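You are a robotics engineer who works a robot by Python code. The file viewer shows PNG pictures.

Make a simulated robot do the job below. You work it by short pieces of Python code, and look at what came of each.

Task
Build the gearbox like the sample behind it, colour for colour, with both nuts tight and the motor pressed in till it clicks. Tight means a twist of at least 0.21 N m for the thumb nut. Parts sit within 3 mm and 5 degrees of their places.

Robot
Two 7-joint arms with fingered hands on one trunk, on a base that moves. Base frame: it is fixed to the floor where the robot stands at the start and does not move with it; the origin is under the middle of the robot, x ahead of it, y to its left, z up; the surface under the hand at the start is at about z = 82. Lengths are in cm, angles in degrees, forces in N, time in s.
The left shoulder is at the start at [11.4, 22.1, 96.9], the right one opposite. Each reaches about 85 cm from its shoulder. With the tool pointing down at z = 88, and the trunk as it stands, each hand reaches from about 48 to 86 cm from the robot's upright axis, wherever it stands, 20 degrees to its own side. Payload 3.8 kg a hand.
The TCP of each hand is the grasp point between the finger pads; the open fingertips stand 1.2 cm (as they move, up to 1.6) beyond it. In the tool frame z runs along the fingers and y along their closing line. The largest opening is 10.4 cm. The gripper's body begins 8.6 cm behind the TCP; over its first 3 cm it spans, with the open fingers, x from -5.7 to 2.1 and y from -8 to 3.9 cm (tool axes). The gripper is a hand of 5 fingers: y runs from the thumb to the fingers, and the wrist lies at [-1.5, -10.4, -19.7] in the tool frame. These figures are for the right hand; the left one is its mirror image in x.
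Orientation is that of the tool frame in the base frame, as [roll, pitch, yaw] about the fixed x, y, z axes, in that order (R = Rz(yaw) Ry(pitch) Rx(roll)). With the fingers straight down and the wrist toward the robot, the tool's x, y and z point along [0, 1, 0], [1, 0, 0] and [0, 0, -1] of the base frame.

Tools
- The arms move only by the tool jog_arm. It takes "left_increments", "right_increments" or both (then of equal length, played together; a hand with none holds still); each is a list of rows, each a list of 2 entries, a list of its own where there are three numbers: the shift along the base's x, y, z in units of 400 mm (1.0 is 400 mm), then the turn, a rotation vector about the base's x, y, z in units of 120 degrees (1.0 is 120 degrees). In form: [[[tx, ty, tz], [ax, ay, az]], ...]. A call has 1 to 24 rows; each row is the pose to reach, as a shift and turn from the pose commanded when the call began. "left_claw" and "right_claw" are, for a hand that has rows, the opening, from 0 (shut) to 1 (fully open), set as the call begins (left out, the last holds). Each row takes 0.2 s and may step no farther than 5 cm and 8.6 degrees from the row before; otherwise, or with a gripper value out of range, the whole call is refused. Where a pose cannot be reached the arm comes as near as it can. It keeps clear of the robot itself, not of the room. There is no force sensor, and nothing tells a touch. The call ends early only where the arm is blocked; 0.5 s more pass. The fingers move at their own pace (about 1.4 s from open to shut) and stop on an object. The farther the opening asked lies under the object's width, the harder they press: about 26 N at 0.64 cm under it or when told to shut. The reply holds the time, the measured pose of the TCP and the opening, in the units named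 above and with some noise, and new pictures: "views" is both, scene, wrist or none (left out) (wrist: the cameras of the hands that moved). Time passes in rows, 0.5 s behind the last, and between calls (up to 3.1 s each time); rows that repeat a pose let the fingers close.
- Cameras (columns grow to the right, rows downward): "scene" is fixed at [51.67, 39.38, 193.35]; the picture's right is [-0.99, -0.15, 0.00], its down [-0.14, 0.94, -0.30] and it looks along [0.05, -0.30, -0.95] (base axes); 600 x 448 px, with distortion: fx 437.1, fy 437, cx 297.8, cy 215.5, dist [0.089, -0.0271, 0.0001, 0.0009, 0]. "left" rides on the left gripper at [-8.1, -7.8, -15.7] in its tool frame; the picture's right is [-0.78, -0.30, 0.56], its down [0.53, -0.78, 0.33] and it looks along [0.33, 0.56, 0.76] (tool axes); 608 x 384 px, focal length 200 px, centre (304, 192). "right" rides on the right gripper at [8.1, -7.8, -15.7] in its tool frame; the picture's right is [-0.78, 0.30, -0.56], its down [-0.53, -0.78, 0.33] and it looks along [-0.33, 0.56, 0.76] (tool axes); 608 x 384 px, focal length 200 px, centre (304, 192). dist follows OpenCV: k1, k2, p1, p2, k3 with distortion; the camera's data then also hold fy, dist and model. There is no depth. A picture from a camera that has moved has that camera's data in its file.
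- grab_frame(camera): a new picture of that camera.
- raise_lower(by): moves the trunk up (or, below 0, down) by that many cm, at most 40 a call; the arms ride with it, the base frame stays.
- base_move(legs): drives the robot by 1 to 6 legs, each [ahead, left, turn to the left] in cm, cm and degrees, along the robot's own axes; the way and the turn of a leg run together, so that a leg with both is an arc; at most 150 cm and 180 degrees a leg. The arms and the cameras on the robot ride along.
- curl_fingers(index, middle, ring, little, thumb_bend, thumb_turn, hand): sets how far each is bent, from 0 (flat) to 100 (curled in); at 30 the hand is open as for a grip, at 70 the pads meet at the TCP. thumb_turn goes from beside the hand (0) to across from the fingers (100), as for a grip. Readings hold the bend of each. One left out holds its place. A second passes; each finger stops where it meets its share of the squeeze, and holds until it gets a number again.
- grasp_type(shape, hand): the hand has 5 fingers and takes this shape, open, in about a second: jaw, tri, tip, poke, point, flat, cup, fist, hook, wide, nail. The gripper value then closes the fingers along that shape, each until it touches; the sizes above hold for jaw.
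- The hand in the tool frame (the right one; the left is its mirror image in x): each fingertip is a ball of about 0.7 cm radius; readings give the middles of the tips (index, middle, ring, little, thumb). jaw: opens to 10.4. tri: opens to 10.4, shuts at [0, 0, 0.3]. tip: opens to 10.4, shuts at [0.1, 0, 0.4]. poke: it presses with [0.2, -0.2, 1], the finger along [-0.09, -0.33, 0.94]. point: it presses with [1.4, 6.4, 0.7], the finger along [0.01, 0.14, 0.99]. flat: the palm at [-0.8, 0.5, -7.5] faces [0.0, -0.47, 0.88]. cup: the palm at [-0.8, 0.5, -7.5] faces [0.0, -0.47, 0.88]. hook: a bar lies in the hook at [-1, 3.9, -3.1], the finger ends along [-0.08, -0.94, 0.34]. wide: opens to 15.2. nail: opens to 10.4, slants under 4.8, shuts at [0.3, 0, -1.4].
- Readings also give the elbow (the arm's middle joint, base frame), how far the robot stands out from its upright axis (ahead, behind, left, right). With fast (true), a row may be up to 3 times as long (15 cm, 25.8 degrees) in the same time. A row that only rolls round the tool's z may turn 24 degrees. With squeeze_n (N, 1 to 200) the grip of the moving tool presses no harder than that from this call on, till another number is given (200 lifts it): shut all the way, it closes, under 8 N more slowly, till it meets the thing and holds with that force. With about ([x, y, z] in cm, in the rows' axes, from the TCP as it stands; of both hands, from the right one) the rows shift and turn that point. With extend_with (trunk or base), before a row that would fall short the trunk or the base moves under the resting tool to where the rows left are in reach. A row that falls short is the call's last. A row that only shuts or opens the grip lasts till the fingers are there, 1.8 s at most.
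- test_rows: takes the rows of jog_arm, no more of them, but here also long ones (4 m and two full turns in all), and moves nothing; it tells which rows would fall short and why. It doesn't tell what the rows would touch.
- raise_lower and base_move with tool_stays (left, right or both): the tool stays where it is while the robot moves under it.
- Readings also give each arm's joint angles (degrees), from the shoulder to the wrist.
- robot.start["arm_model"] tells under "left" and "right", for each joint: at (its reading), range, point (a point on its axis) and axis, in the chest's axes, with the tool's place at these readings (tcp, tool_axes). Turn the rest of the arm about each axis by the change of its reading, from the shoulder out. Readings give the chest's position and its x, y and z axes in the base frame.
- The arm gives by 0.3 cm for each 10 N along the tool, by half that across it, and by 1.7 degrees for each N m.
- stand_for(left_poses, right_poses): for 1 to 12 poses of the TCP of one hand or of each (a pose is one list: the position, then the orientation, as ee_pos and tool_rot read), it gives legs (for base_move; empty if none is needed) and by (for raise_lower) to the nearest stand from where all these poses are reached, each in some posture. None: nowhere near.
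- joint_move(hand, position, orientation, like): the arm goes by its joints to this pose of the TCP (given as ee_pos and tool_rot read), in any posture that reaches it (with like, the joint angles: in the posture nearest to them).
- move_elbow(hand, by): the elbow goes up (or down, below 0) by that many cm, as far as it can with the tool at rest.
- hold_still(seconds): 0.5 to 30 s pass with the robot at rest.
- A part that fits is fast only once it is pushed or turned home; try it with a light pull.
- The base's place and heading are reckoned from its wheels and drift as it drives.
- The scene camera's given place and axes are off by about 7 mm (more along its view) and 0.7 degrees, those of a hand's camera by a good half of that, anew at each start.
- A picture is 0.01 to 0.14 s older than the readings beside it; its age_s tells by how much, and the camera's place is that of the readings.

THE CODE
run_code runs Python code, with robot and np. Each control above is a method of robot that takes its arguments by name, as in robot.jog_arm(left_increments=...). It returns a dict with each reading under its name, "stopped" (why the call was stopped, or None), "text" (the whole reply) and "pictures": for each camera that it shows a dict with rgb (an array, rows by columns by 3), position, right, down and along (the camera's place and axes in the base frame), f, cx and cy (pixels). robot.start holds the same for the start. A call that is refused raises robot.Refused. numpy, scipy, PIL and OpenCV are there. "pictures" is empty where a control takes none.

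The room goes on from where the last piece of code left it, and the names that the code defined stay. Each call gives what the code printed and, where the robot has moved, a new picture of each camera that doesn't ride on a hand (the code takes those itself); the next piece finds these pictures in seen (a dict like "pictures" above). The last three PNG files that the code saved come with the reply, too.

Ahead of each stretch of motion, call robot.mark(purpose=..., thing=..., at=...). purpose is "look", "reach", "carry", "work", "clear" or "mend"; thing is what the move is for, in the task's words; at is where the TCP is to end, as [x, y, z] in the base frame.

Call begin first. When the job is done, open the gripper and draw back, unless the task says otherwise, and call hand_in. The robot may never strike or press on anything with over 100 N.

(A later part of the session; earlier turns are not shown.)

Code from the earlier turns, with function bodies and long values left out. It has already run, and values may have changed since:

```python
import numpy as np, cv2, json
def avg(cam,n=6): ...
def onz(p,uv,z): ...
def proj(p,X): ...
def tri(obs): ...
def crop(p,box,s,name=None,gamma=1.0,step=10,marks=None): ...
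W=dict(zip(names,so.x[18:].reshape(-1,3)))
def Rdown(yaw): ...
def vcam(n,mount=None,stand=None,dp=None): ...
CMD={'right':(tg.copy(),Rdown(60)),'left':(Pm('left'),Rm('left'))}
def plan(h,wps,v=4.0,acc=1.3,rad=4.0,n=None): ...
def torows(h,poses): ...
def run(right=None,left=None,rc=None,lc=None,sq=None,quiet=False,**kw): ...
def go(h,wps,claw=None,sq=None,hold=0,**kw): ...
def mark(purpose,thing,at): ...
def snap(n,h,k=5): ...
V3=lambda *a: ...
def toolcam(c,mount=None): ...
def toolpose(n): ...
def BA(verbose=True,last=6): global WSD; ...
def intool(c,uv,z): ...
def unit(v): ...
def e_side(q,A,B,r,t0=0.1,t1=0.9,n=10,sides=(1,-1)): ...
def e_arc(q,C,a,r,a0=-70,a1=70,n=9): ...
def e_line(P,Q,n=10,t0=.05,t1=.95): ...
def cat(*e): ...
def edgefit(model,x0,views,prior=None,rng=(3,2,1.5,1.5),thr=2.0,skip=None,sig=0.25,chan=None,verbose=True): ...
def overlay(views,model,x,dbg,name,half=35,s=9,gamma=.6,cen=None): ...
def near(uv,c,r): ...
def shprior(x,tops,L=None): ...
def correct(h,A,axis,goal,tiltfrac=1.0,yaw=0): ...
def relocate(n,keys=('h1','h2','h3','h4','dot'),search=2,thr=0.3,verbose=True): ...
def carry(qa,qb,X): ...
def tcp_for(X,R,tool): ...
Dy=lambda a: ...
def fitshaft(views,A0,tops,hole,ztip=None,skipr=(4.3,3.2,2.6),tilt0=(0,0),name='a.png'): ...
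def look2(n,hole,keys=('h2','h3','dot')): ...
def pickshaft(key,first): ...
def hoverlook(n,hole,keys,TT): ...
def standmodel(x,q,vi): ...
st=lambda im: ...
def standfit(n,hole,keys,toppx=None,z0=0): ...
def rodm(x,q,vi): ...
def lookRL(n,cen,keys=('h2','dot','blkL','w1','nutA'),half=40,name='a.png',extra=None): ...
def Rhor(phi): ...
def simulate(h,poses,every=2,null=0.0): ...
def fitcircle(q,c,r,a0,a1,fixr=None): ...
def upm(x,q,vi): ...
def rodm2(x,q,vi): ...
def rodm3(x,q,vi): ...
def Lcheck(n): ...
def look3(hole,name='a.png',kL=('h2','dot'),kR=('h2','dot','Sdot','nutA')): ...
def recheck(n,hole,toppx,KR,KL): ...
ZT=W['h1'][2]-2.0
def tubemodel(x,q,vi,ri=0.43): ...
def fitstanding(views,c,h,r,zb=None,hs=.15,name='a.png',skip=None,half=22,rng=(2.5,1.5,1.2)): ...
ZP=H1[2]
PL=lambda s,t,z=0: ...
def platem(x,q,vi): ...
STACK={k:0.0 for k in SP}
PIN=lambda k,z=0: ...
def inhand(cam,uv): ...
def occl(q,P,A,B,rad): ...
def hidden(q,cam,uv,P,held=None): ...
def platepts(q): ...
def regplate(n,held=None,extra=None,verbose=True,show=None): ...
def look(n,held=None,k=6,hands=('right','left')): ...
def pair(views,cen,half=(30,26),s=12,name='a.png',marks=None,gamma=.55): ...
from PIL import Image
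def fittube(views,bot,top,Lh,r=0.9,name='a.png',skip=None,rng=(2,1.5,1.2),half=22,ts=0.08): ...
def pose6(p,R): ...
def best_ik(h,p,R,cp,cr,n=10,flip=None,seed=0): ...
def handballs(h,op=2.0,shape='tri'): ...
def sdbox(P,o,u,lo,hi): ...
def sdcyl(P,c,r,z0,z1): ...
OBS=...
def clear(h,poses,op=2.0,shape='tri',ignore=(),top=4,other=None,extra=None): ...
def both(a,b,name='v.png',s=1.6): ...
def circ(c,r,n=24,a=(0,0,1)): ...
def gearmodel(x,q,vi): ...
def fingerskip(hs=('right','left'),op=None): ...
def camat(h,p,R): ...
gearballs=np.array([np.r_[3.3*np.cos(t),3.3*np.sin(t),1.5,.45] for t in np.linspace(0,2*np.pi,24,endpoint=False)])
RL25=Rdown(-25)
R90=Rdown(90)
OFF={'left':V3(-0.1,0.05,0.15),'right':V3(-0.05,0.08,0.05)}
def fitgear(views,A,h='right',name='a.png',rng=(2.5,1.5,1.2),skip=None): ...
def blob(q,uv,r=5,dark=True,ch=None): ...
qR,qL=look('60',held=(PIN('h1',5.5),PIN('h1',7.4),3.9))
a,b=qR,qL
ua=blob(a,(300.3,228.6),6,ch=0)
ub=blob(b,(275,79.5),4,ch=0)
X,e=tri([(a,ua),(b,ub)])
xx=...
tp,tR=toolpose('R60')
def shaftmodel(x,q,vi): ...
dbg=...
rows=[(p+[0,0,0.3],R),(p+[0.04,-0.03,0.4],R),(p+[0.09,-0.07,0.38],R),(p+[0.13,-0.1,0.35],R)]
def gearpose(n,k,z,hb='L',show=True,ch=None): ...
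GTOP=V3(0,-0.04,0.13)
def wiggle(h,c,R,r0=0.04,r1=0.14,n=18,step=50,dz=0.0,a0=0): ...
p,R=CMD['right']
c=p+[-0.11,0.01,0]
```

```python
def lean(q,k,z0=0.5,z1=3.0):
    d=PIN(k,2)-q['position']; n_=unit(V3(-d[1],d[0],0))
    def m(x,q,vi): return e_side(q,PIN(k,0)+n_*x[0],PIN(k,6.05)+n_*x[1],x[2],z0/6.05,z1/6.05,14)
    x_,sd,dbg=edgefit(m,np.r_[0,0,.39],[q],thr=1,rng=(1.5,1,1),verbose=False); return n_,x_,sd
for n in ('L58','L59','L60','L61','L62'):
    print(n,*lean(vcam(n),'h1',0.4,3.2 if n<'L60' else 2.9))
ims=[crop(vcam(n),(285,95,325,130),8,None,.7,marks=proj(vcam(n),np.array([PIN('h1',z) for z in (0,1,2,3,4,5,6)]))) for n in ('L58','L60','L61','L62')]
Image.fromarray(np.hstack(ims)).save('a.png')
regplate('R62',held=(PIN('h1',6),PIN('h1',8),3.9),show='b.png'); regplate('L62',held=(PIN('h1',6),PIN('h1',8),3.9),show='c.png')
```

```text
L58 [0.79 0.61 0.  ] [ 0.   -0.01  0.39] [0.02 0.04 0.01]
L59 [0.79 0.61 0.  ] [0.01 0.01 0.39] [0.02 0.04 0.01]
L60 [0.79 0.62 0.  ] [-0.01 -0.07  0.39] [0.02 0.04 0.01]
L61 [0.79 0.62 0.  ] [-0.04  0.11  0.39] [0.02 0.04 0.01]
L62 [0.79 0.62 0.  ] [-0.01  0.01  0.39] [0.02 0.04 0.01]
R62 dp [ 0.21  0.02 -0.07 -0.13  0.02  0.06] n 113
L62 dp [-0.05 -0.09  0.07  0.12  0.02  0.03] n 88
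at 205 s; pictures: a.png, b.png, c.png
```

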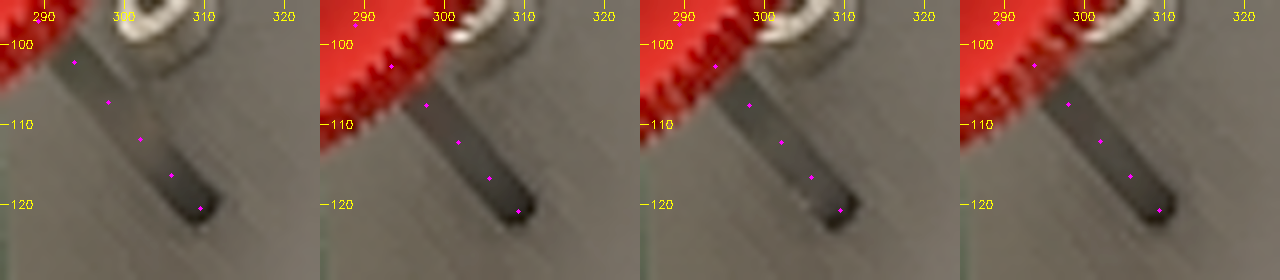

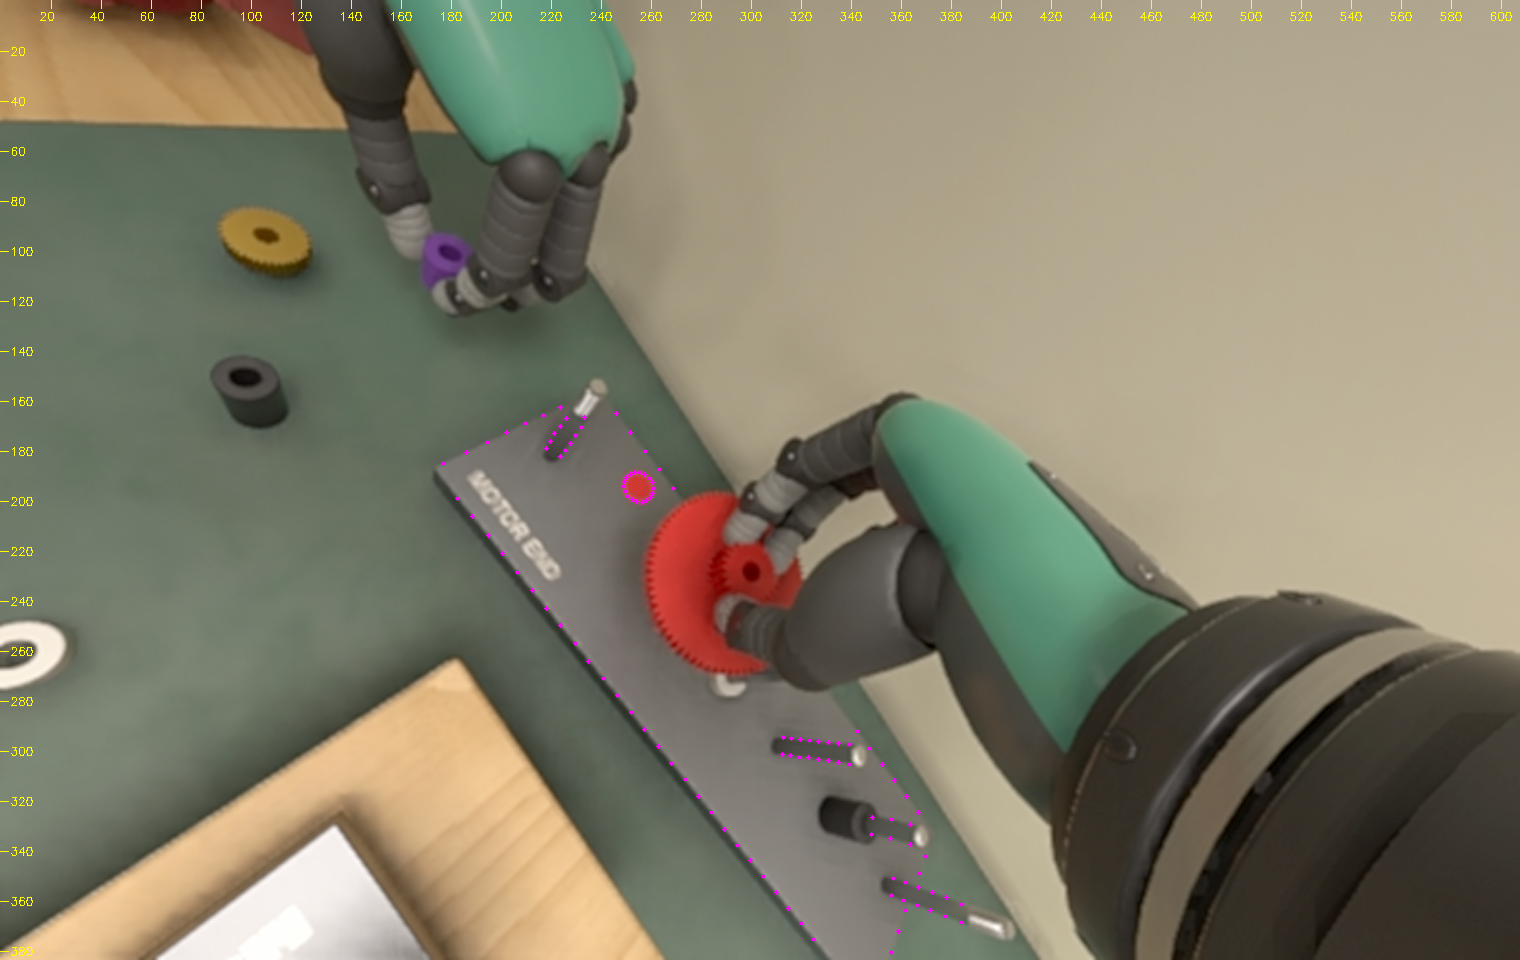

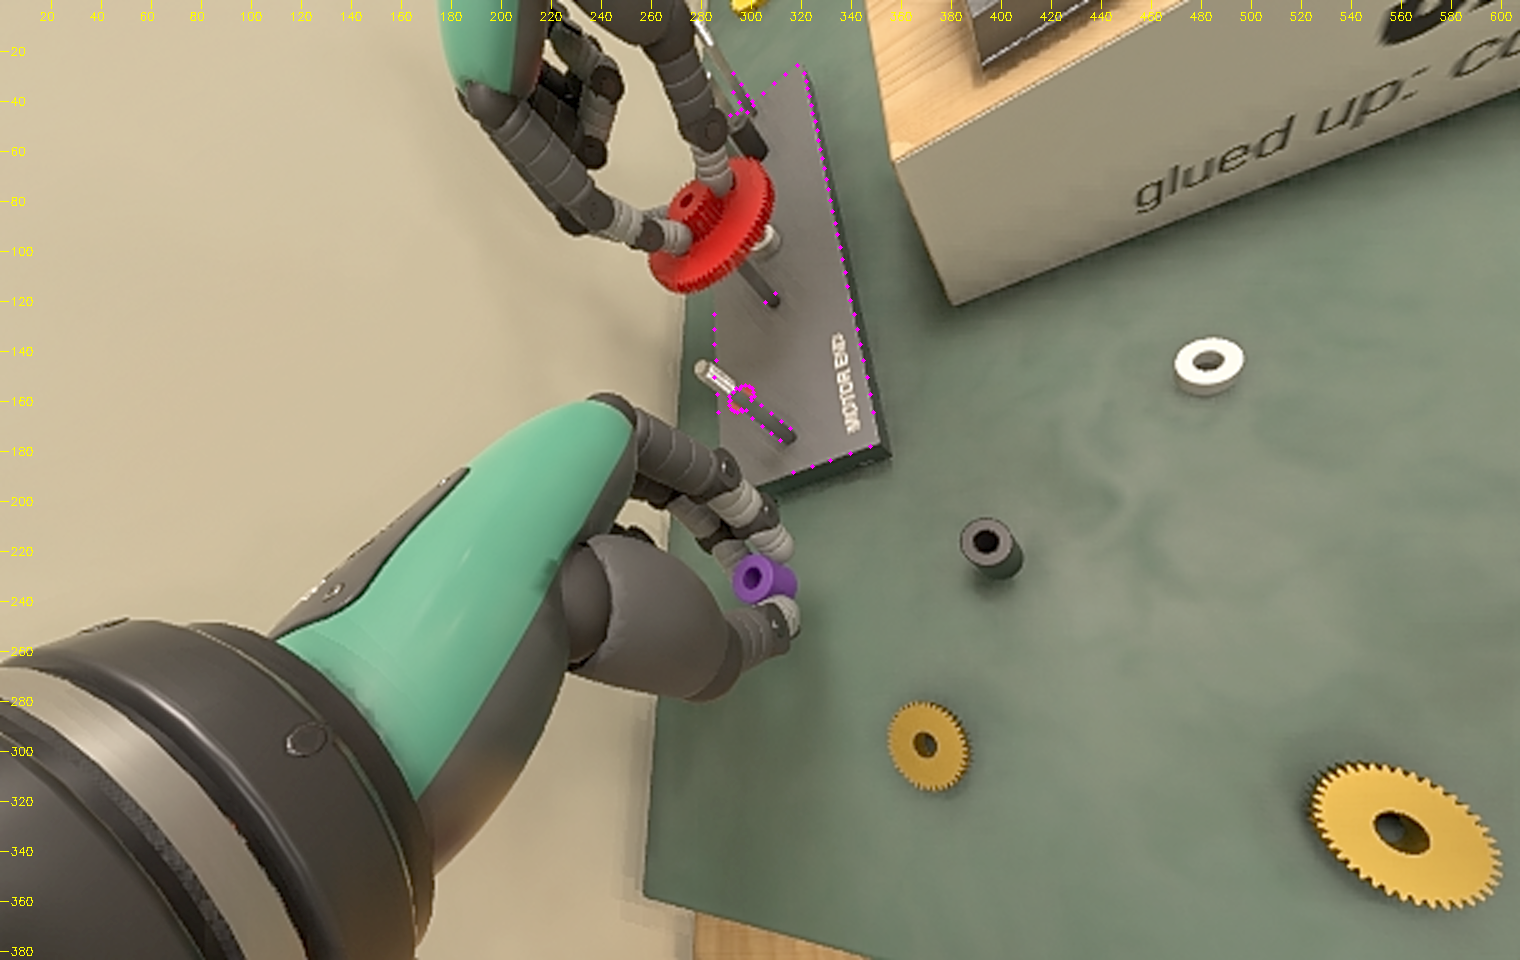

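```python
p,R=CMD['right']; d=V3(0.18,-0.30,0)
run(right=[(p+d*t,R) for t in (0.25,0.5,0.67,0.84,1.0)])
x=gearpose('63','h1',5.9,ch=0); print(*lean(vcam('L63'),'h1',0.4,2.9))
```

```text
right n 5 at [74.57 18.94 91.59] err [-0.05 -0.08 -0.09] [ 0.04  0.31 -0.3 ] open 1.44 q [121.   6. -79.  54.  79. -70.  20.] elb [ 47. -14. 103.]
R63 dp [ 0.04 -0.09  0.05 -0.03 -0.03  0.11] n 114
L63 dp [-0.06 -0.1   0.04  0.1   0.01  0.05] n 90
fit [74.543, 19.107, 89.785, -0.011, -0.005, 3.656, 0.662, 1.209, 1.906] sd [0.015, 0.011, 0.021, 0.006, 0.005, 0.011, 0.037, 0.023, 0.02] n [43, 51] med 0.15 px
top [ 0.03 -0.35  1.72] [[-0.0, 0.0], [-0.0, 0.0]] bottom [ 0.05 -0.3  -0.17] | in tool top [ 0.02 -0.    0.11] bottom [0.05 0.04 2.  ] tool-CMD [-0.09  0.03  0.1 ]
[0.79 0.62 0.  ] [-0.03 -0.14  0.39] [0.02 0.04 0.01]
at 207 s; pictures: scene, a.png
```

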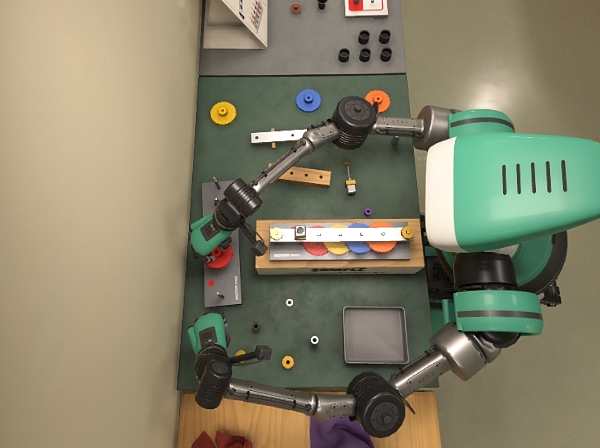

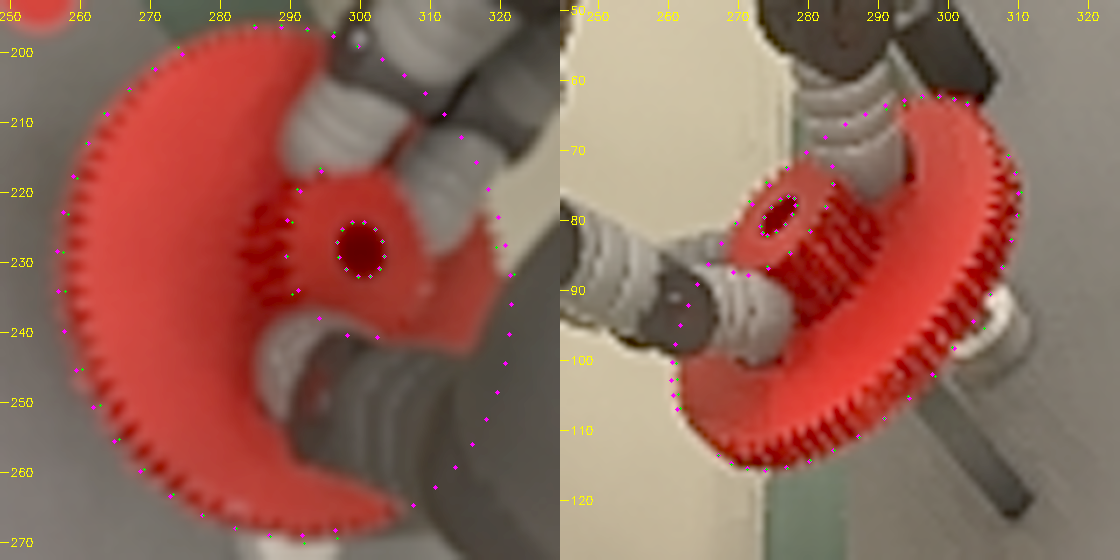

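```python
p,R=CMD['right']
mark('carry','red gear',PIN('h1',2.0))
rows=[(p+[0,0.06,-0.25],R),(p+[-0.01,0.18,-0.6],R),(p+[-0.02,0.27,-1.1],R),(p+[-0.02,0.28,-1.7],R)]
run(right=rows)
x=gearpose('64','h1',4.2,ch=0)
```

```text
right n 4 at [74.47 19.27 90.05] err [-0.13 -0.03  0.07] [-0.03  0.25 -0.3 ] open 1.44 q [120.   6. -80.  55.  77. -69.  21.] elb [ 48. -14. 102.]
R64 dp [ 0.1  -0.09 -0.03 -0.08  0.03  0.12] n 108
L64 dp [ 0.   -0.02  0.03  0.05  0.06  0.01] n 76
fit [74.63, 19.408, 88.032, -0.009, -0.001, 3.67, 0.582, 1.253, 1.934] sd [0.015, 0.011, 0.031, 0.007, 0.007, 0.011, 0.055, 0.02, 0.027] n [40, 50] med 0.22 px
top [ 0.17 -0.11 -0.1 ] [[-0.1, 0.0], [-0.1, 0.0]] bottom [ 0.14  0.   -1.93] | in tool top [-0.09  0.01  0.19] bottom [0.03 0.05 2.02] tool-CMD [-0.    0.06  0.08]
at 208 s; pictures: scene, a.png
```

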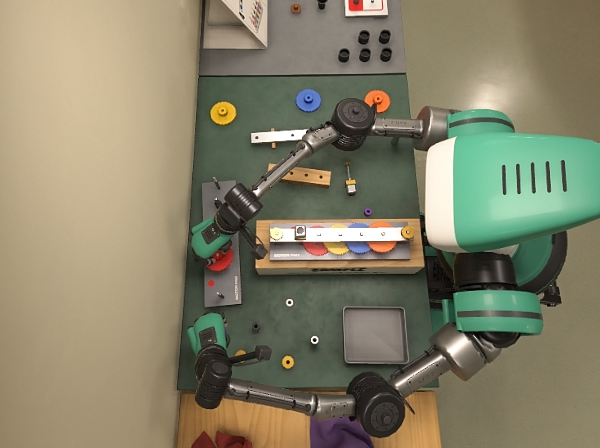

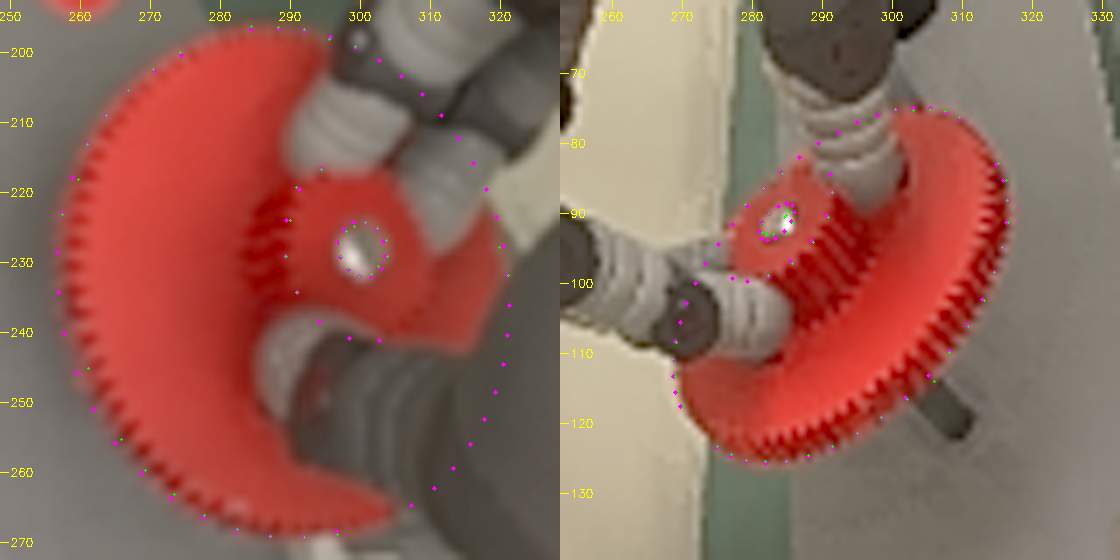

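```python
p,R=CMD['right']
go('right',[(p+[-0.09,0.02,-1.2],R),(p+[-0.09,0.02,-4.0],R)],v=1.2,acc=.4,rad=1)
qR,qL=look('65',held=(PIN('h1',0),PIN('h1',1.9),3.9))
x=fitgear([qR,qL],PIN('h1',0.1),skip=lambda q,vi,uv,P:(np.linalg.norm(P[:,:2]-PIN('h1',0)[:2],axis=1)<.7)); print(x[:3]-PIN('h1',0),toolpose('R65')[0]-CMD['right'][0])
```

```text
right n 7 at [74.5  19.47 85.9 ] err [-0.01  0.15 -0.08] [ 0.04  0.31 -0.3 ] open 1.51 q [116.   7. -81.  58.  74. -66.  23.] elb [ 48. -15. 100.]
R65 dp [ 0.05 -0.21 -0.02 -0.29  0.01  0.06] n 81
L65 dp [ 0.01 -0.05  0.01  0.01  0.05  0.04] n 66
fit [74.564, 19.394, 83.966, 0.011, -0.014] sd [0.017, 0.014, 0.019, 0.006, 0.005] n [28, 38] med 0.19 px
[ 0.07 -0.01  0.06] [-0.02  0.1   0.11]
at 210 s; pictures: scene, a.png
```

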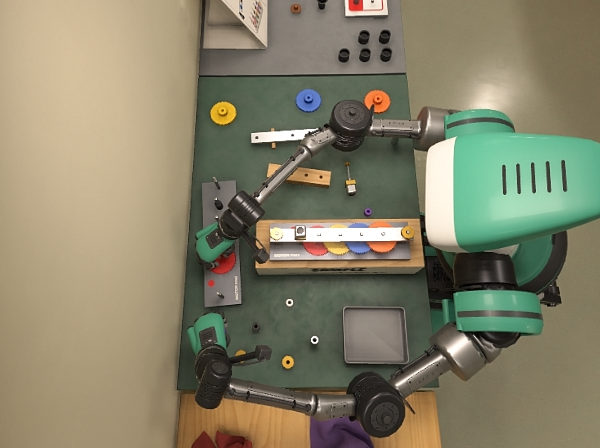

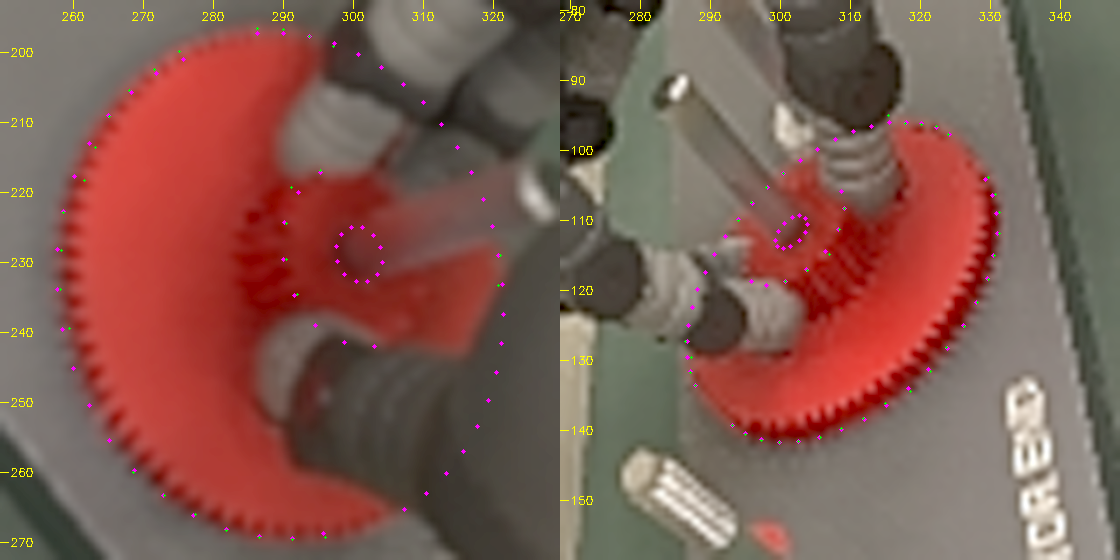

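```python
p,R=CMD['right']; R30=Rdown(30)
OFF['right']=V3(-0.03,0.07,0.08)
tr=V3(W['yel'][0],W['yel'][1],ZT+1.98)-OFF['right']
hl=PIN('h3',6.1+0.7+1.38)-OFF['left']
pr=plan('right',[(p+[0,0,8.5],R),(V3(77,2,95),Rdown(38)),(tr+[-0.5,2,7],R30),(tr+[0,0,4],R30),(tr,R30)],v=4,acc=1.1,rad=3.5)
pl=[CMD['left']]*3+plan('left',[(V3(71,35,94.5),Rdown(-55)),(V3(75,16,94.5),Rdown(-30)),(hl+[0,0,1.2],RL25),(hl,RL25)],v=3.2,acc=.8,rad=3)
print(len(pr),len(pl))
clear('right',pr,4.3,ignore=('table','yel'),other=pl,top=6); clear('left',pl,1.8,ignore=('table',),extra=np.array([[0,0,.8,.9]]),top=5)
print(robot.test_rows(right_increments=torows('right',pr))['text'].split('\n')[0])
```

```text
19 18
  clear right h1 1.8 @0 [0.0, -2.8, 0.3]; sR 2.2 @9 [0.7, 2.8, 0.4]; h2 2.3 @0 [-4.2, 0.3, -6.0]; wall 2.5 @16 [-1.0, 4.4, -4.0]; sbar 2.8 @0 [-1.5, -10.4, -19.7]; block 3.9 @0 [0.0, -4.5, -5.8]
  clear left h3 0.3 @17 [0.0, 0.0, 0.8]; sL 1.9 @8 [0.0, 0.0, 0.8]; wall 2.4 @17 [4.7, 2.8, -8.5]; h2 2.5 @13 [0.0, 0.0, 0.8]; h4 2.6 @17 [-0.7, 1.6, 0.4]
every row is in reach
at 210 s; pictures: scene
```

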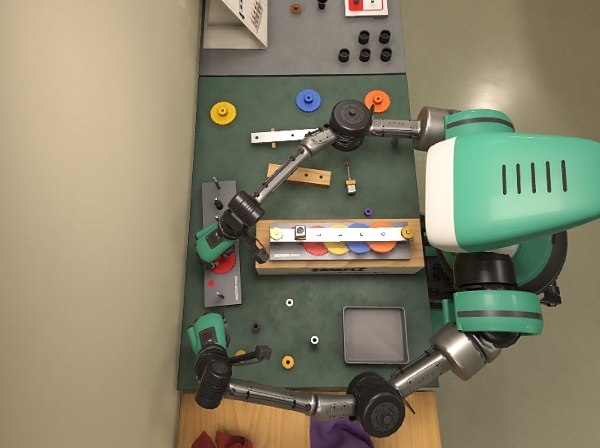

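```python
mark('clear','red gear',p+[0,0,8])
run(right=[(p+[0,0,-0.04],R)],rc=0.40)
STACK['h1']=1.95
mark('reach','yellow gear (right hand); purple spacer to its shaft (left hand)',tr)
run(right=pr,left=pl)
qR=snap('R66','right',4)
u=blob(qR,(301,228),6); print(u,intool('R',u,0.05),toolpose('R66')[0],onz(qR,u,ZT+1.93))
pair([qR],W['yel'],half=(42,42),s=8,name='b.png',marks=W['yel'][None],gamma=.8)
```

```text
right n 1 at [74.46 19.21 85.87] err [-0.05 -0.11 -0.07] [ 0.04  0.31 -0.3 ] open 4.34 q [116.   8. -81.  59.  74. -66.  23.] elb [ 48. -15. 100.]
right n 19 at [ 83.15 -23.04  83.87] err [-0.03 -0.07  0.06] [0.21 0.24 0.1 ] open 4.39 q [109.  48. -72.  56.  90. -67. -17.] elb [ 43. -34.  97.]
left n 19 at [76.79 10.17 92.12] err [-0.11  0.11  0.18] [ 0.14 -0.18 -0.1 ] open 0.97 q [117.   9. -70.  54.  75. -74.  11.] elb [ 42.  32. 101.]
[300.89 227.19] [0.02 0.14 0.05] [ 83.13 -22.93  83.92] [ 83.26 -22.86  83.84]
at 216 s; pictures: scene, b.png
```

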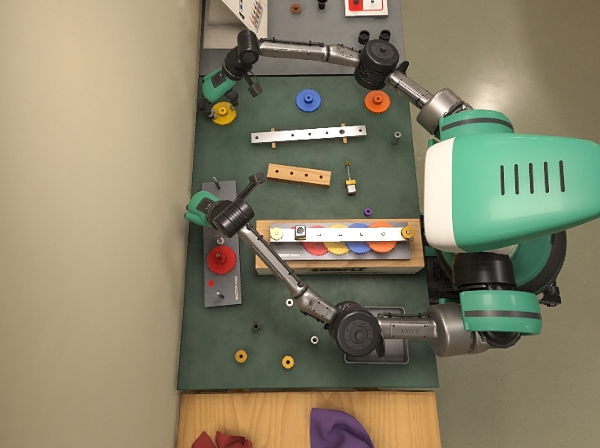

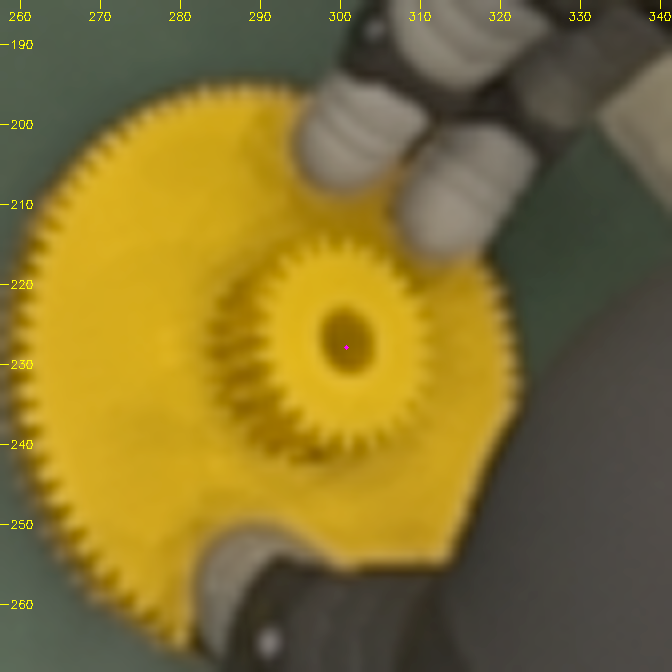

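```python
run(right=[CMD['right']],rc=0,sq=6)
OBS.pop('yel',None)
p,R=CMD['right']
waitR=V3(75.5,-7,89.5)
pr=plan('right',[(p+[0,0,5],R),(waitR,R90)],v=3.4,acc=.8,rad=3.5)
clear('right',pr,2.3,ignore=('table',),extra=gearballs,other=[CMD['left']])
mark('carry','yellow gear',waitR)
run(right=pr)
qR,qL=look('67',held=(PIN('h3',6.8),PIN('h3',8.5),1.2))
both(qR,qL)
pair([qR,qL],PIN('h3',7.3),half=(24,24),s=13,name='b.png',marks=np.array([PIN('h3',6.05),PIN('h2',6.05),PIN('h4',6.05),PIN('h1',6.05)]),gamma=.8)
```

```text
right n 1 at [ 83.13 -23.02  83.89] err [-0.05 -0.05  0.08] [ 0.26  0.15 -0.  ] open 3.41 q [109.  49. -72.  56.  90. -67. -17.] elb [ 43. -34.  97.]
  clear right wall 2.5 @0 [-4.7, 2.8, -8.5]; sR 3.8 @15 [-1.0, 3.5, -3.2]; rack 5.8 @15 [3.3, 0.0, 1.5]; h4 8.1 @15 [-1.0, 3.9, -4.0]
right n 16 at [75.5  -7.01 89.64] err [ 0.   -0.01  0.14] [ 0.  -0.2  0.1] open 0.01 q [113.  31. -66.  47. 107. -93. -61.] elb [ 47. -26.  99.]
R67 dp [-0.06 -0.21  0.05 -0.06 -0.04  0.03] n 100
L67 dp [-0.03  0.04 -0.04  0.04  0.04  0.11] n 97
at 220 s; pictures: scene, v.png, b.png
```

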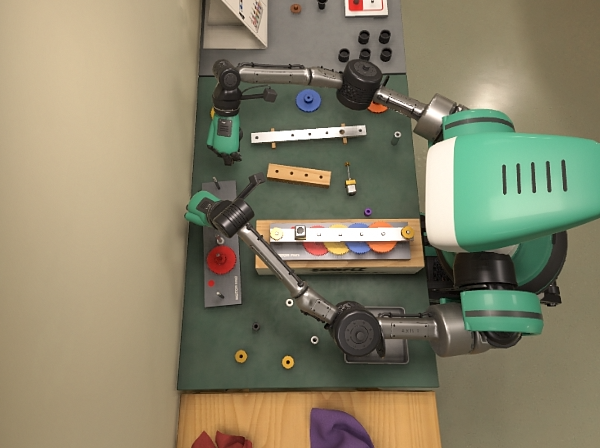

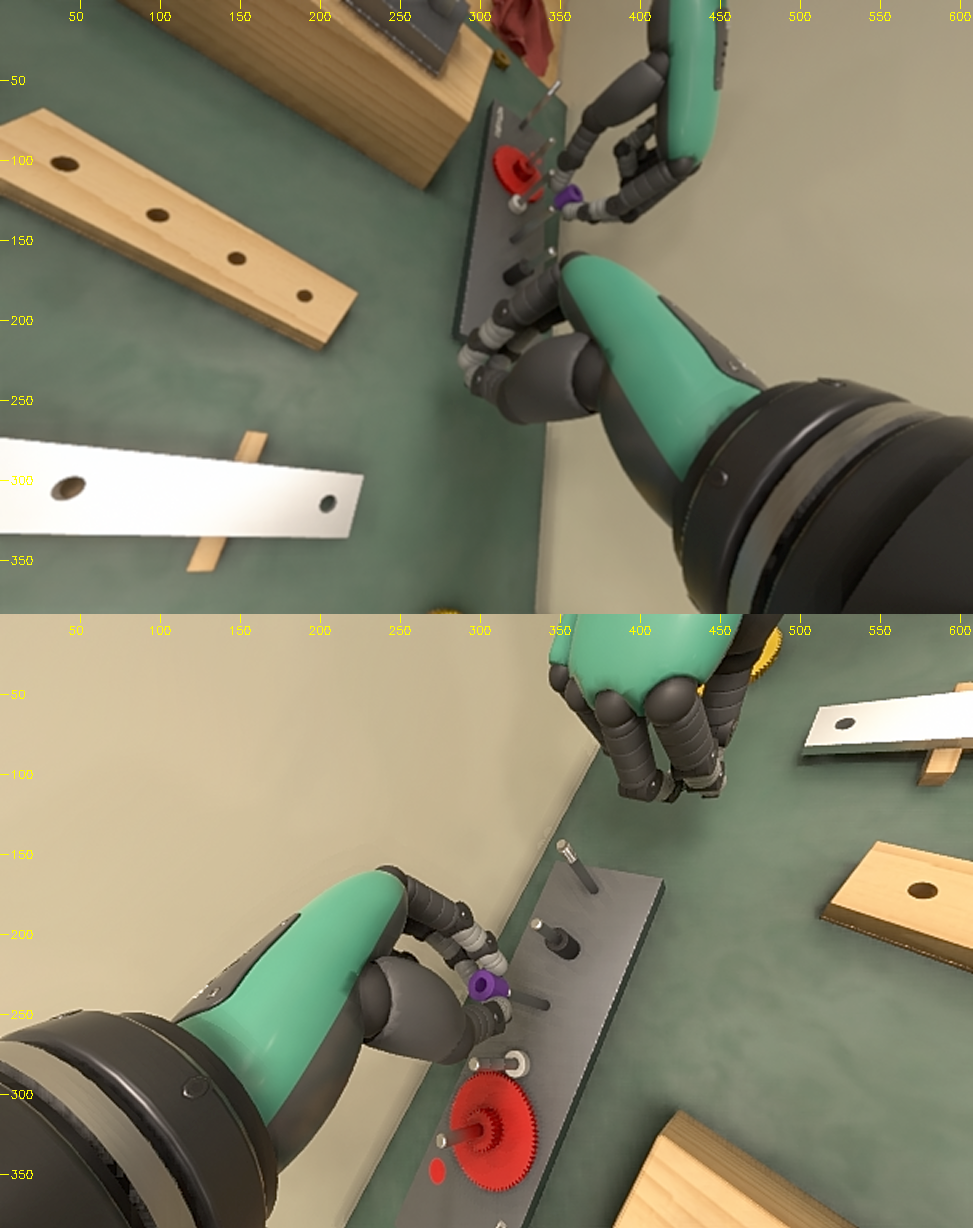

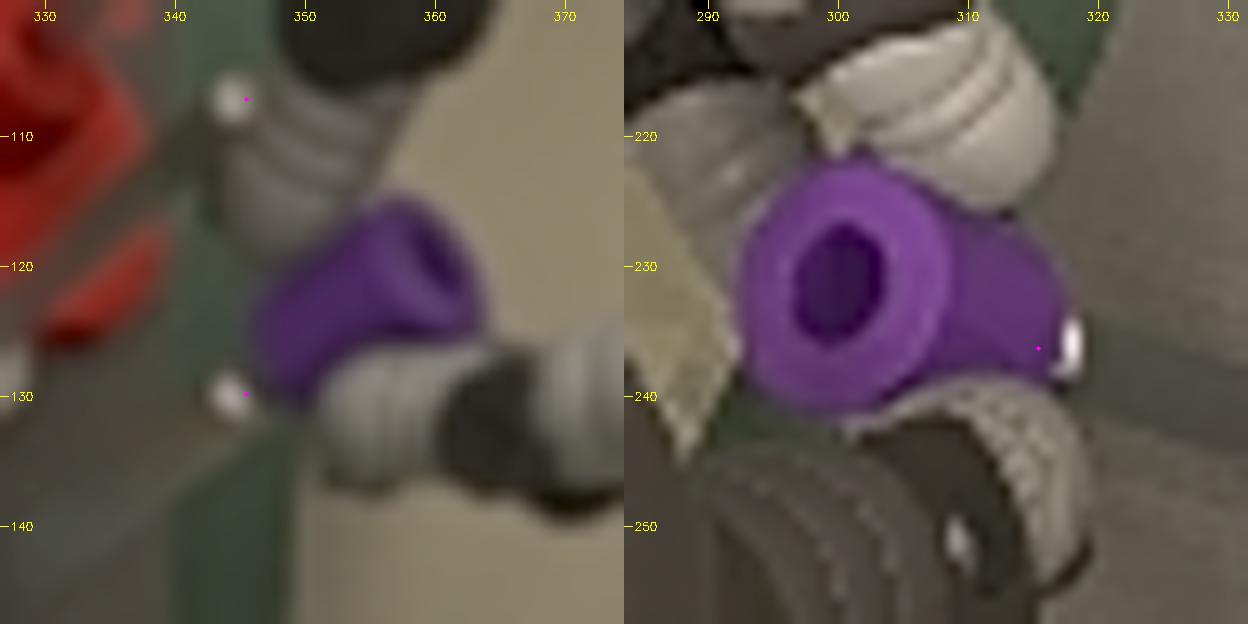

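```python
top,e=tri([(qR,blob(qR,(359.5,120),3)),(qL,blob(qL,(300,231.3),6))]); print(top-PIN('h3',6.05),e)
x=fittube([qR,qL],top-[0,0,1.77],top,1.77,skip=fingerskip(('left',)),half=20,ts=0.08,rng=(1.5,1.2,1.0))
print(x[:3]-PIN('h3',6.05))
def shaftfit(k,views,z0=None,z1=5.6,held=None):
    z0=STACK[k]+.4 if z0 is None else z0
    def m(x,q,vi): return e_side(q,PIN(k,0),PIN(k,6.05)+[x[0],x[1],0],.39,z0/6.05,z1/6.05,14)
    sk=fingerskip()
    x_,sd,dbg=edgefit(m,np.zeros(2),views,prior=lambda x:x/.15,thr=1,rng=(1.5,1,1),verbose=False,skip=lambda q,vi,uv,P:sk(q,vi,uv,P)|(occl(q,P,*held) if held else False))
    print(k,'lean',x_,'sd',sd,[len(d) for d in dbg.values()]); return x_
for k in ('h1','h2','h3','h4'): shaftfit(k,[qR,qL],held=(PIN('h3',6.8),PIN('h3',8.5),1.1))
s=avg('scene',3); crop(s,(190,85,260,150),8,'c.png')
```

```text
[0.12 0.07 2.58] [array([-0.1, -0. ]), array([-0.1, -0.1])]
fit [77.032, 10.145, 90.757, -0.064, 0.035, 1.714, 0.882] sd [0.036, 0.029, 0.034, 0.024, 0.016, 0.038, 0.014] n [27, 25] med 0.25 px
[0.24 0.04 0.8 ]
h1 lean [-0.11  0.06] sd [0.03 0.06] [28, 28]
h2 lean [0.03 0.05] sd [0.03 0.04] [27, 27]
h3 lean [0.06 0.02] sd [0.03 0.02] [21, 22]
h4 lean [-0.   -0.03] sd [0.02 0.01] [16, 27]
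at 220 s; pictures: a.png, c.png
```

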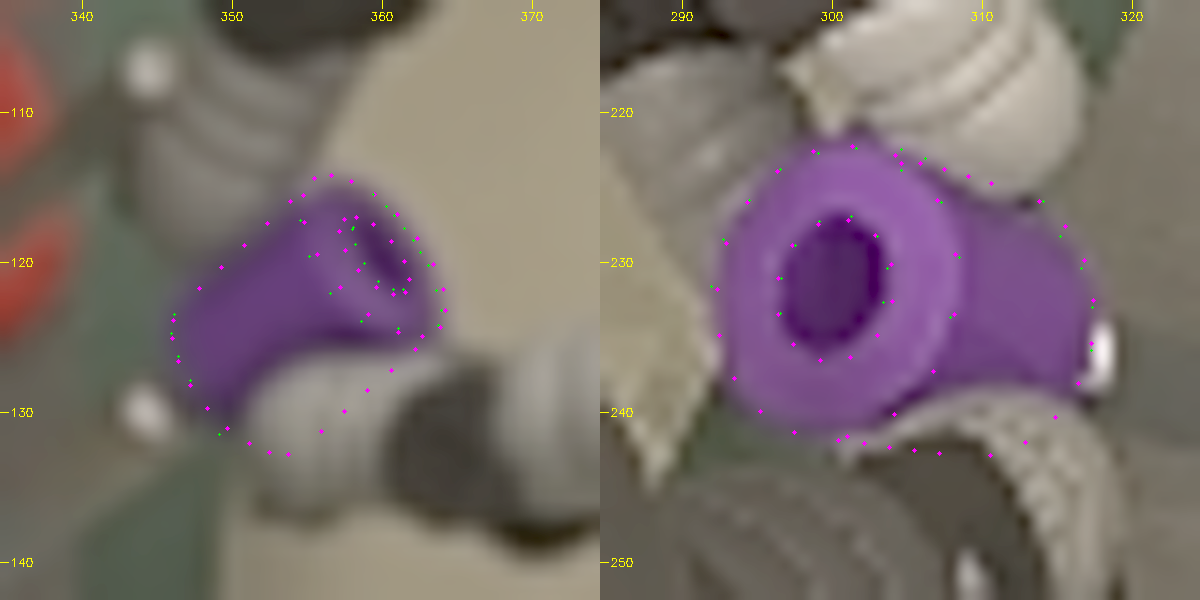

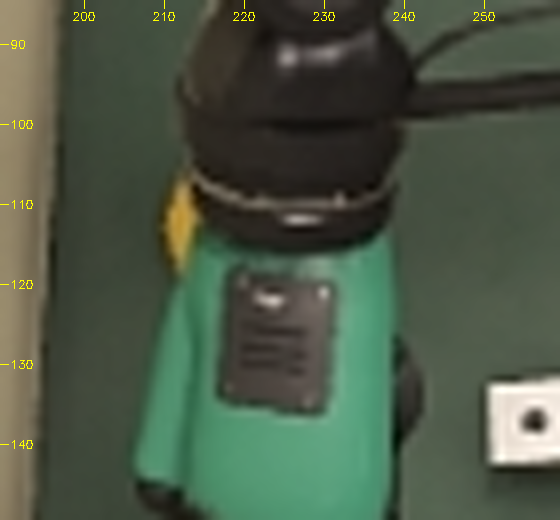

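```python
A=PIN('h3',6.05)+V3(0.19,0.05,0.8); T3=PIN('h3',6.05)+V3(0.045,0.015,0)
p,R=correct('left',A,unit([-0.04,0.025,1]),T3+[0,0,0.3],tiltfrac=0.7); print(p-CMD['left'][0])
mark('carry','purple spacer',PIN('h3',1.4))
go('left',[(p,R)],v=1,acc=.4)
def tubepose(n,k,z,Lh,h,ttop,T,r=0.9,ts=0.05):
    a,b=look(n,held=(PIN(k,z),PIN(k,z+Lh),1.2))
    own,oth=(a,b) if h=='right' else (b,a)
    tp,tR=toolpose(h[0].upper()+n); X=tp+tR@ttop
    X,e=tri([(own,blob(own,proj(own,X),6)),(oth,blob(oth,proj(oth,X),3))])
    x=fittube([a,b],X-[0,0,Lh],X,Lh,r=r,skip=fingerskip((h,)),half=20 if Lh<3 else 26,ts=ts,rng=(1.5,1.2,1.0))
    print('top',X-T,np.round(e,1).tolist(),'fit top',x[:3]+unit([x[3],x[4],1])*x[5]-T,'bottom',x[:3]-T,'| tool top',tR.T@(X-tp),'tool-CMD',tp-CMD[h][0]); return x
tp,tR=toolpose('L67'); TT=tR.T@(top-tp); print(TT)
x=tubepose('68','h3',6.35,1.77,'left',TT,T3)
```

```text
[-0.11 -0.06 -0.5 ]
left n 4 at [76.76 10.14 91.32] err [-0.02  0.14 -0.12] [ 0.03  0.13 -0.3 ] open 0.94 q [117.   8. -70.  52.  75. -75.  10.] elb [ 42.  31. 101.]
[ 0.03 -0.03 -0.57]
R68 dp [-0.06 -0.21  0.04 -0.06 -0.04  0.04] n 94
L68 dp [ 0.03 -0.03 -0.02  0.    0.18  0.02] n 96
fit [76.677, 10.112, 90.272, -0.011, -0.028, 1.76, 0.883] sd [0.037, 0.026, 0.031, 0.02, 0.016, 0.028, 0.012] n [29, 27] med 0.27 px
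top [-0.18 -0.07  2.09] [[0.0, 0.0], [0.0, 0.0]] fit top [-0.18 -0.06  2.07] bottom [-0.16 -0.01  0.31] | tool top [ 0.   -0.08 -0.6 ] tool-CMD [-0.08  0.03  0.  ]
at 221 s; pictures: scene, a.png
```

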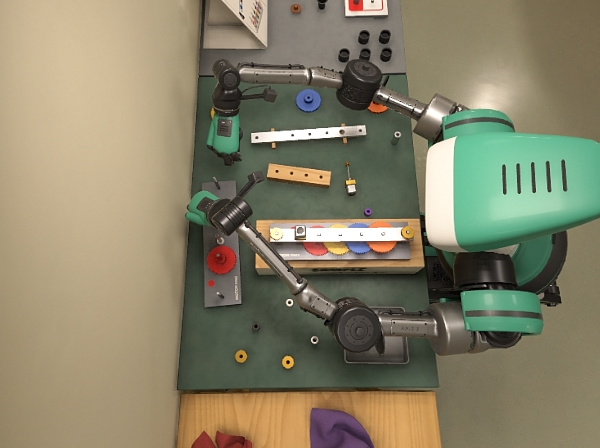

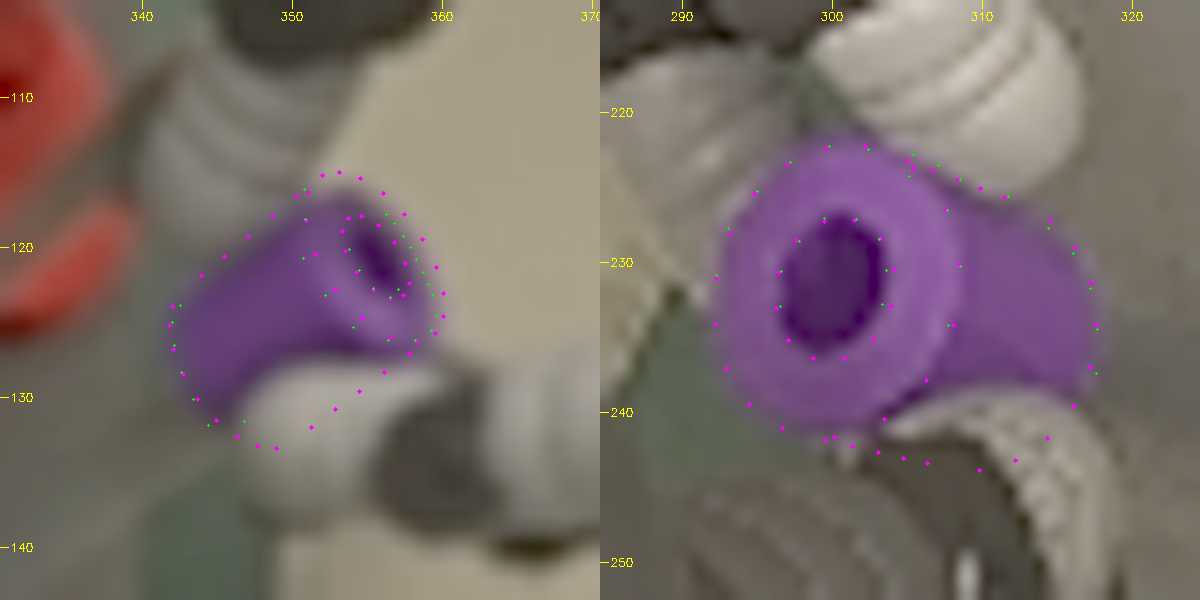

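```python
p,R=CMD['left']
run(left=[(p+[0.03,0,-0.14],R),(p+[0.05,-0.01,-0.27],R)])
x=tubepose('69','h3',6.2,1.77,'left',TT,T3)
```

```text
left n 2 at [76.8  10.01 91.25] err [-0.03  0.02  0.08] [ 0.03  0.13 -0.2 ] open 0.94 q [117.   8. -70.  51.  75. -75.  10.] elb [ 41.  31. 101.]
R69 dp [-0.06 -0.25  0.04 -0.1  -0.03  0.04] n 92
L69 dp [ 0.05 -0.07 -0.02  0.03  0.26  0.09] n 94
fit [76.813, 10.185, 90.028, 0.004, -0.045, 1.786, 0.88] sd [0.038, 0.023, 0.032, 0.02, 0.014, 0.029, 0.012] n [31, 25] med 0.26 px
top [-0.01 -0.01  1.85] [[0.0, 0.0], [0.0, 0.0]] fit top [-0.02 -0.02  1.85] bottom [-0.03  0.06  0.07] | tool top [ 0.03 -0.06 -0.57] tool-CMD [0.02 0.08 0.06]
at 222 s; pictures: scene, a.png
```

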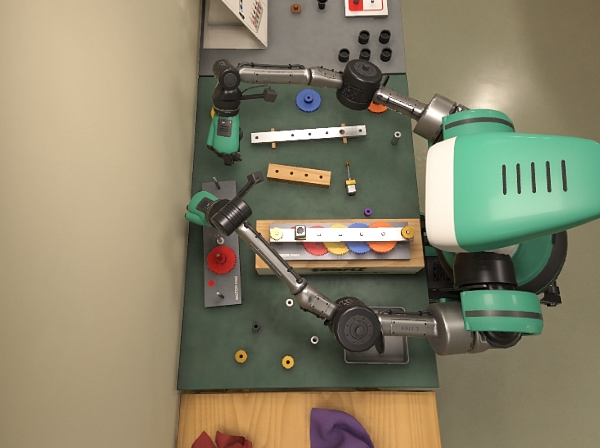

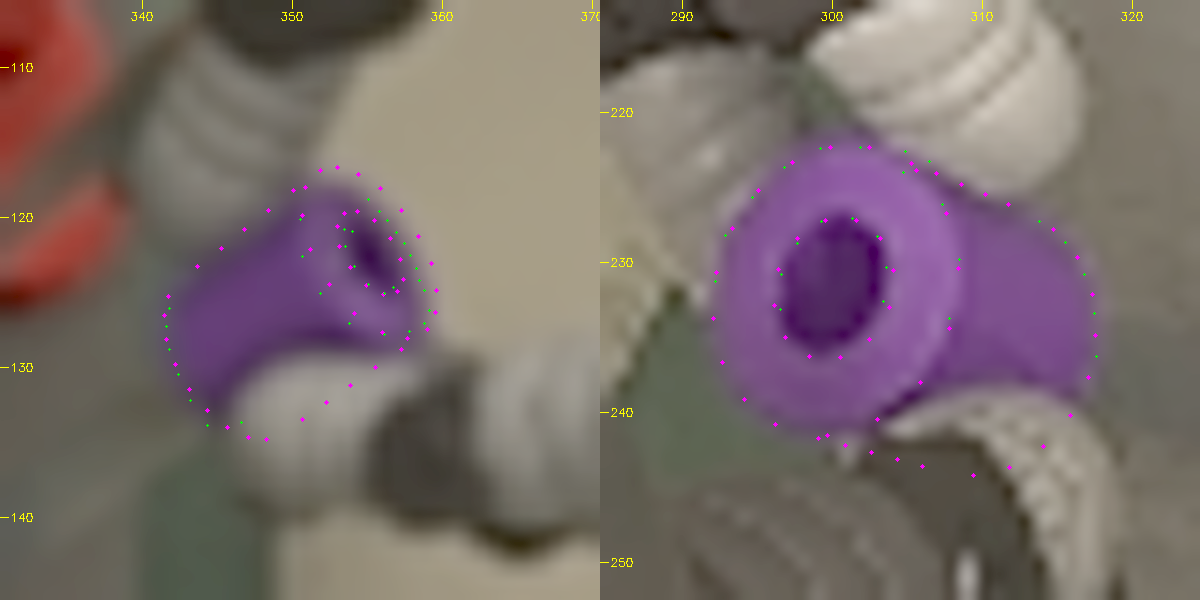

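```python
p,R=CMD['left']
run(left=[(p+[0,-0.005,-0.2],R),(p+[0,-0.01,-0.4],R),(p+[0,-0.01,-0.6],R)])
x=tubepose('70','h3',5.6,1.77,'left',TT,T3)
```

```text
left n 3 at [76.89 10.11 90.71] err [0.06 0.13 0.14] [ 0.03  0.13 -0.3 ] open 0.94 q [116.   8. -70.  52.  75. -74.  10.] elb [ 41.  32. 100.]
R70 dp [-0.07 -0.11  0.01  0.03 -0.04  0.03] n 85
L70 dp [-0.02 -0.04 -0.03  0.03  0.04  0.16] n 91
fit [76.808, 10.208, 89.431, 0.018, -0.042, 1.758, 0.887] sd [0.037, 0.025, 0.031, 0.019, 0.016, 0.027, 0.012] n [30, 25] med 0.23 px
top [0.   0.01 1.25] [[-0.1, -0.1], [-0.1, -0.0]] fit top [-0.    0.01  1.23] bottom [-0.03  0.09 -0.53] | tool top [ 0.04 -0.05 -0.57] tool-CMD [0.02 0.11 0.07]
at 223 s; pictures: scene, a.png
```

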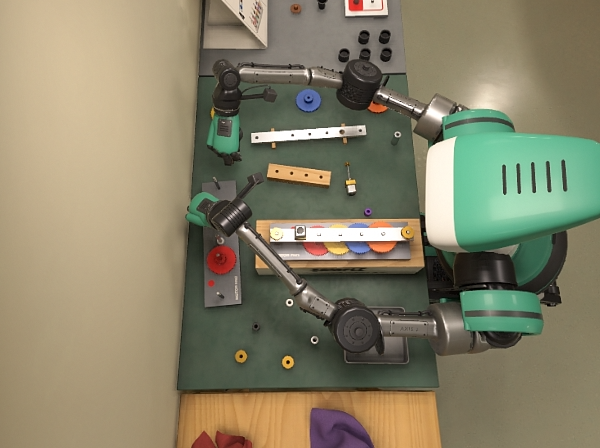

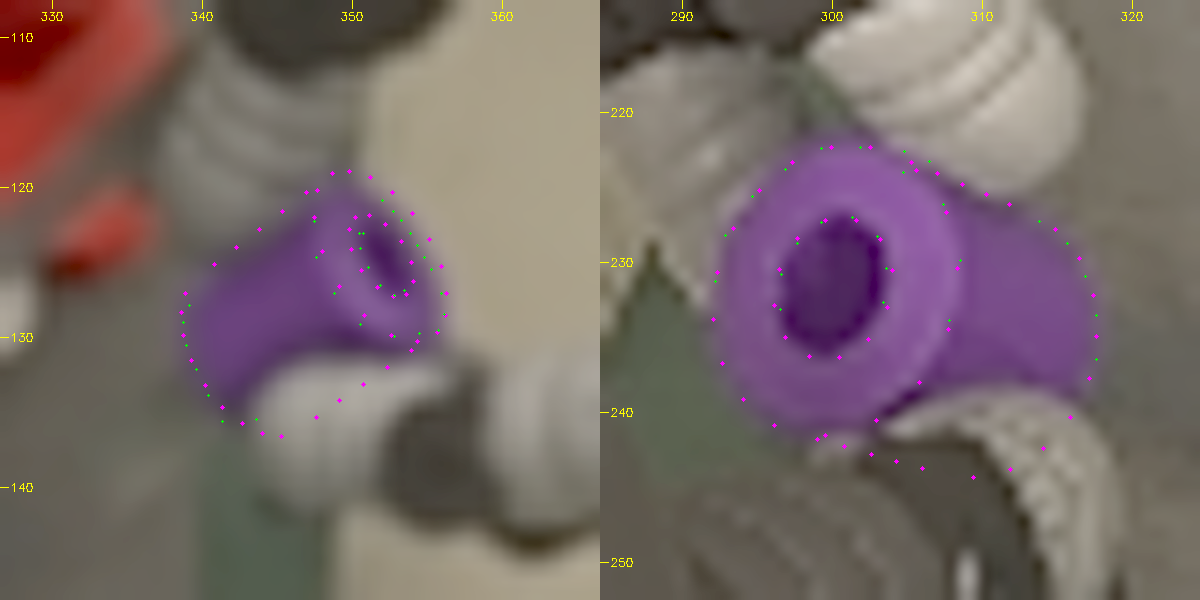

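```python
p,R=CMD['left']
go('left',[(p+[-0.04,-0.05,-5.45],R)],v=1.5,acc=.5)
qR,qL=look('71',held=(PIN('h3',0),PIN('h3',1.8),1.2))
pair([qR,qL],PIN('h3',0.9),half=(26,26),s=12,name='b.png',marks=np.vstack([circ(PIN('h3',0),.9,16),circ(PIN('h3',1.77),.9,16)]),gamma=.8)
print(toolpose('L71')[0]-CMD['left'][0])
x=fitstanding([vcam('L45'),vcam('L62')],W['blkL'],2.65,0.9,name='a.png',half=22)
```

```text
left n 7 at [76.84 10.   85.34] err [0.05 0.07 0.22] [-0.02  0.03 -0.2 ] open 0.95 q [110.  10. -72.  57.  71. -70.  13.] elb [41. 33. 98.]
R71 dp [-0.07 -0.01 -0.    0.01 -0.05  0.02] n 31
L71 dp [ 0.08 -0.   -0.02 -0.01  0.12  0.02] n 78
[0.05 0.03 0.12]
fit [62.816, 34.161, 81.911, -0.002, -0.001, 2.758, 0.894] sd [0.009, 0.009, 0.02, 0.003, 0.002, 0.047, 0.006] n [48, 48] med 0.18 px
at 224 s; pictures: scene, b.png, a.png
```

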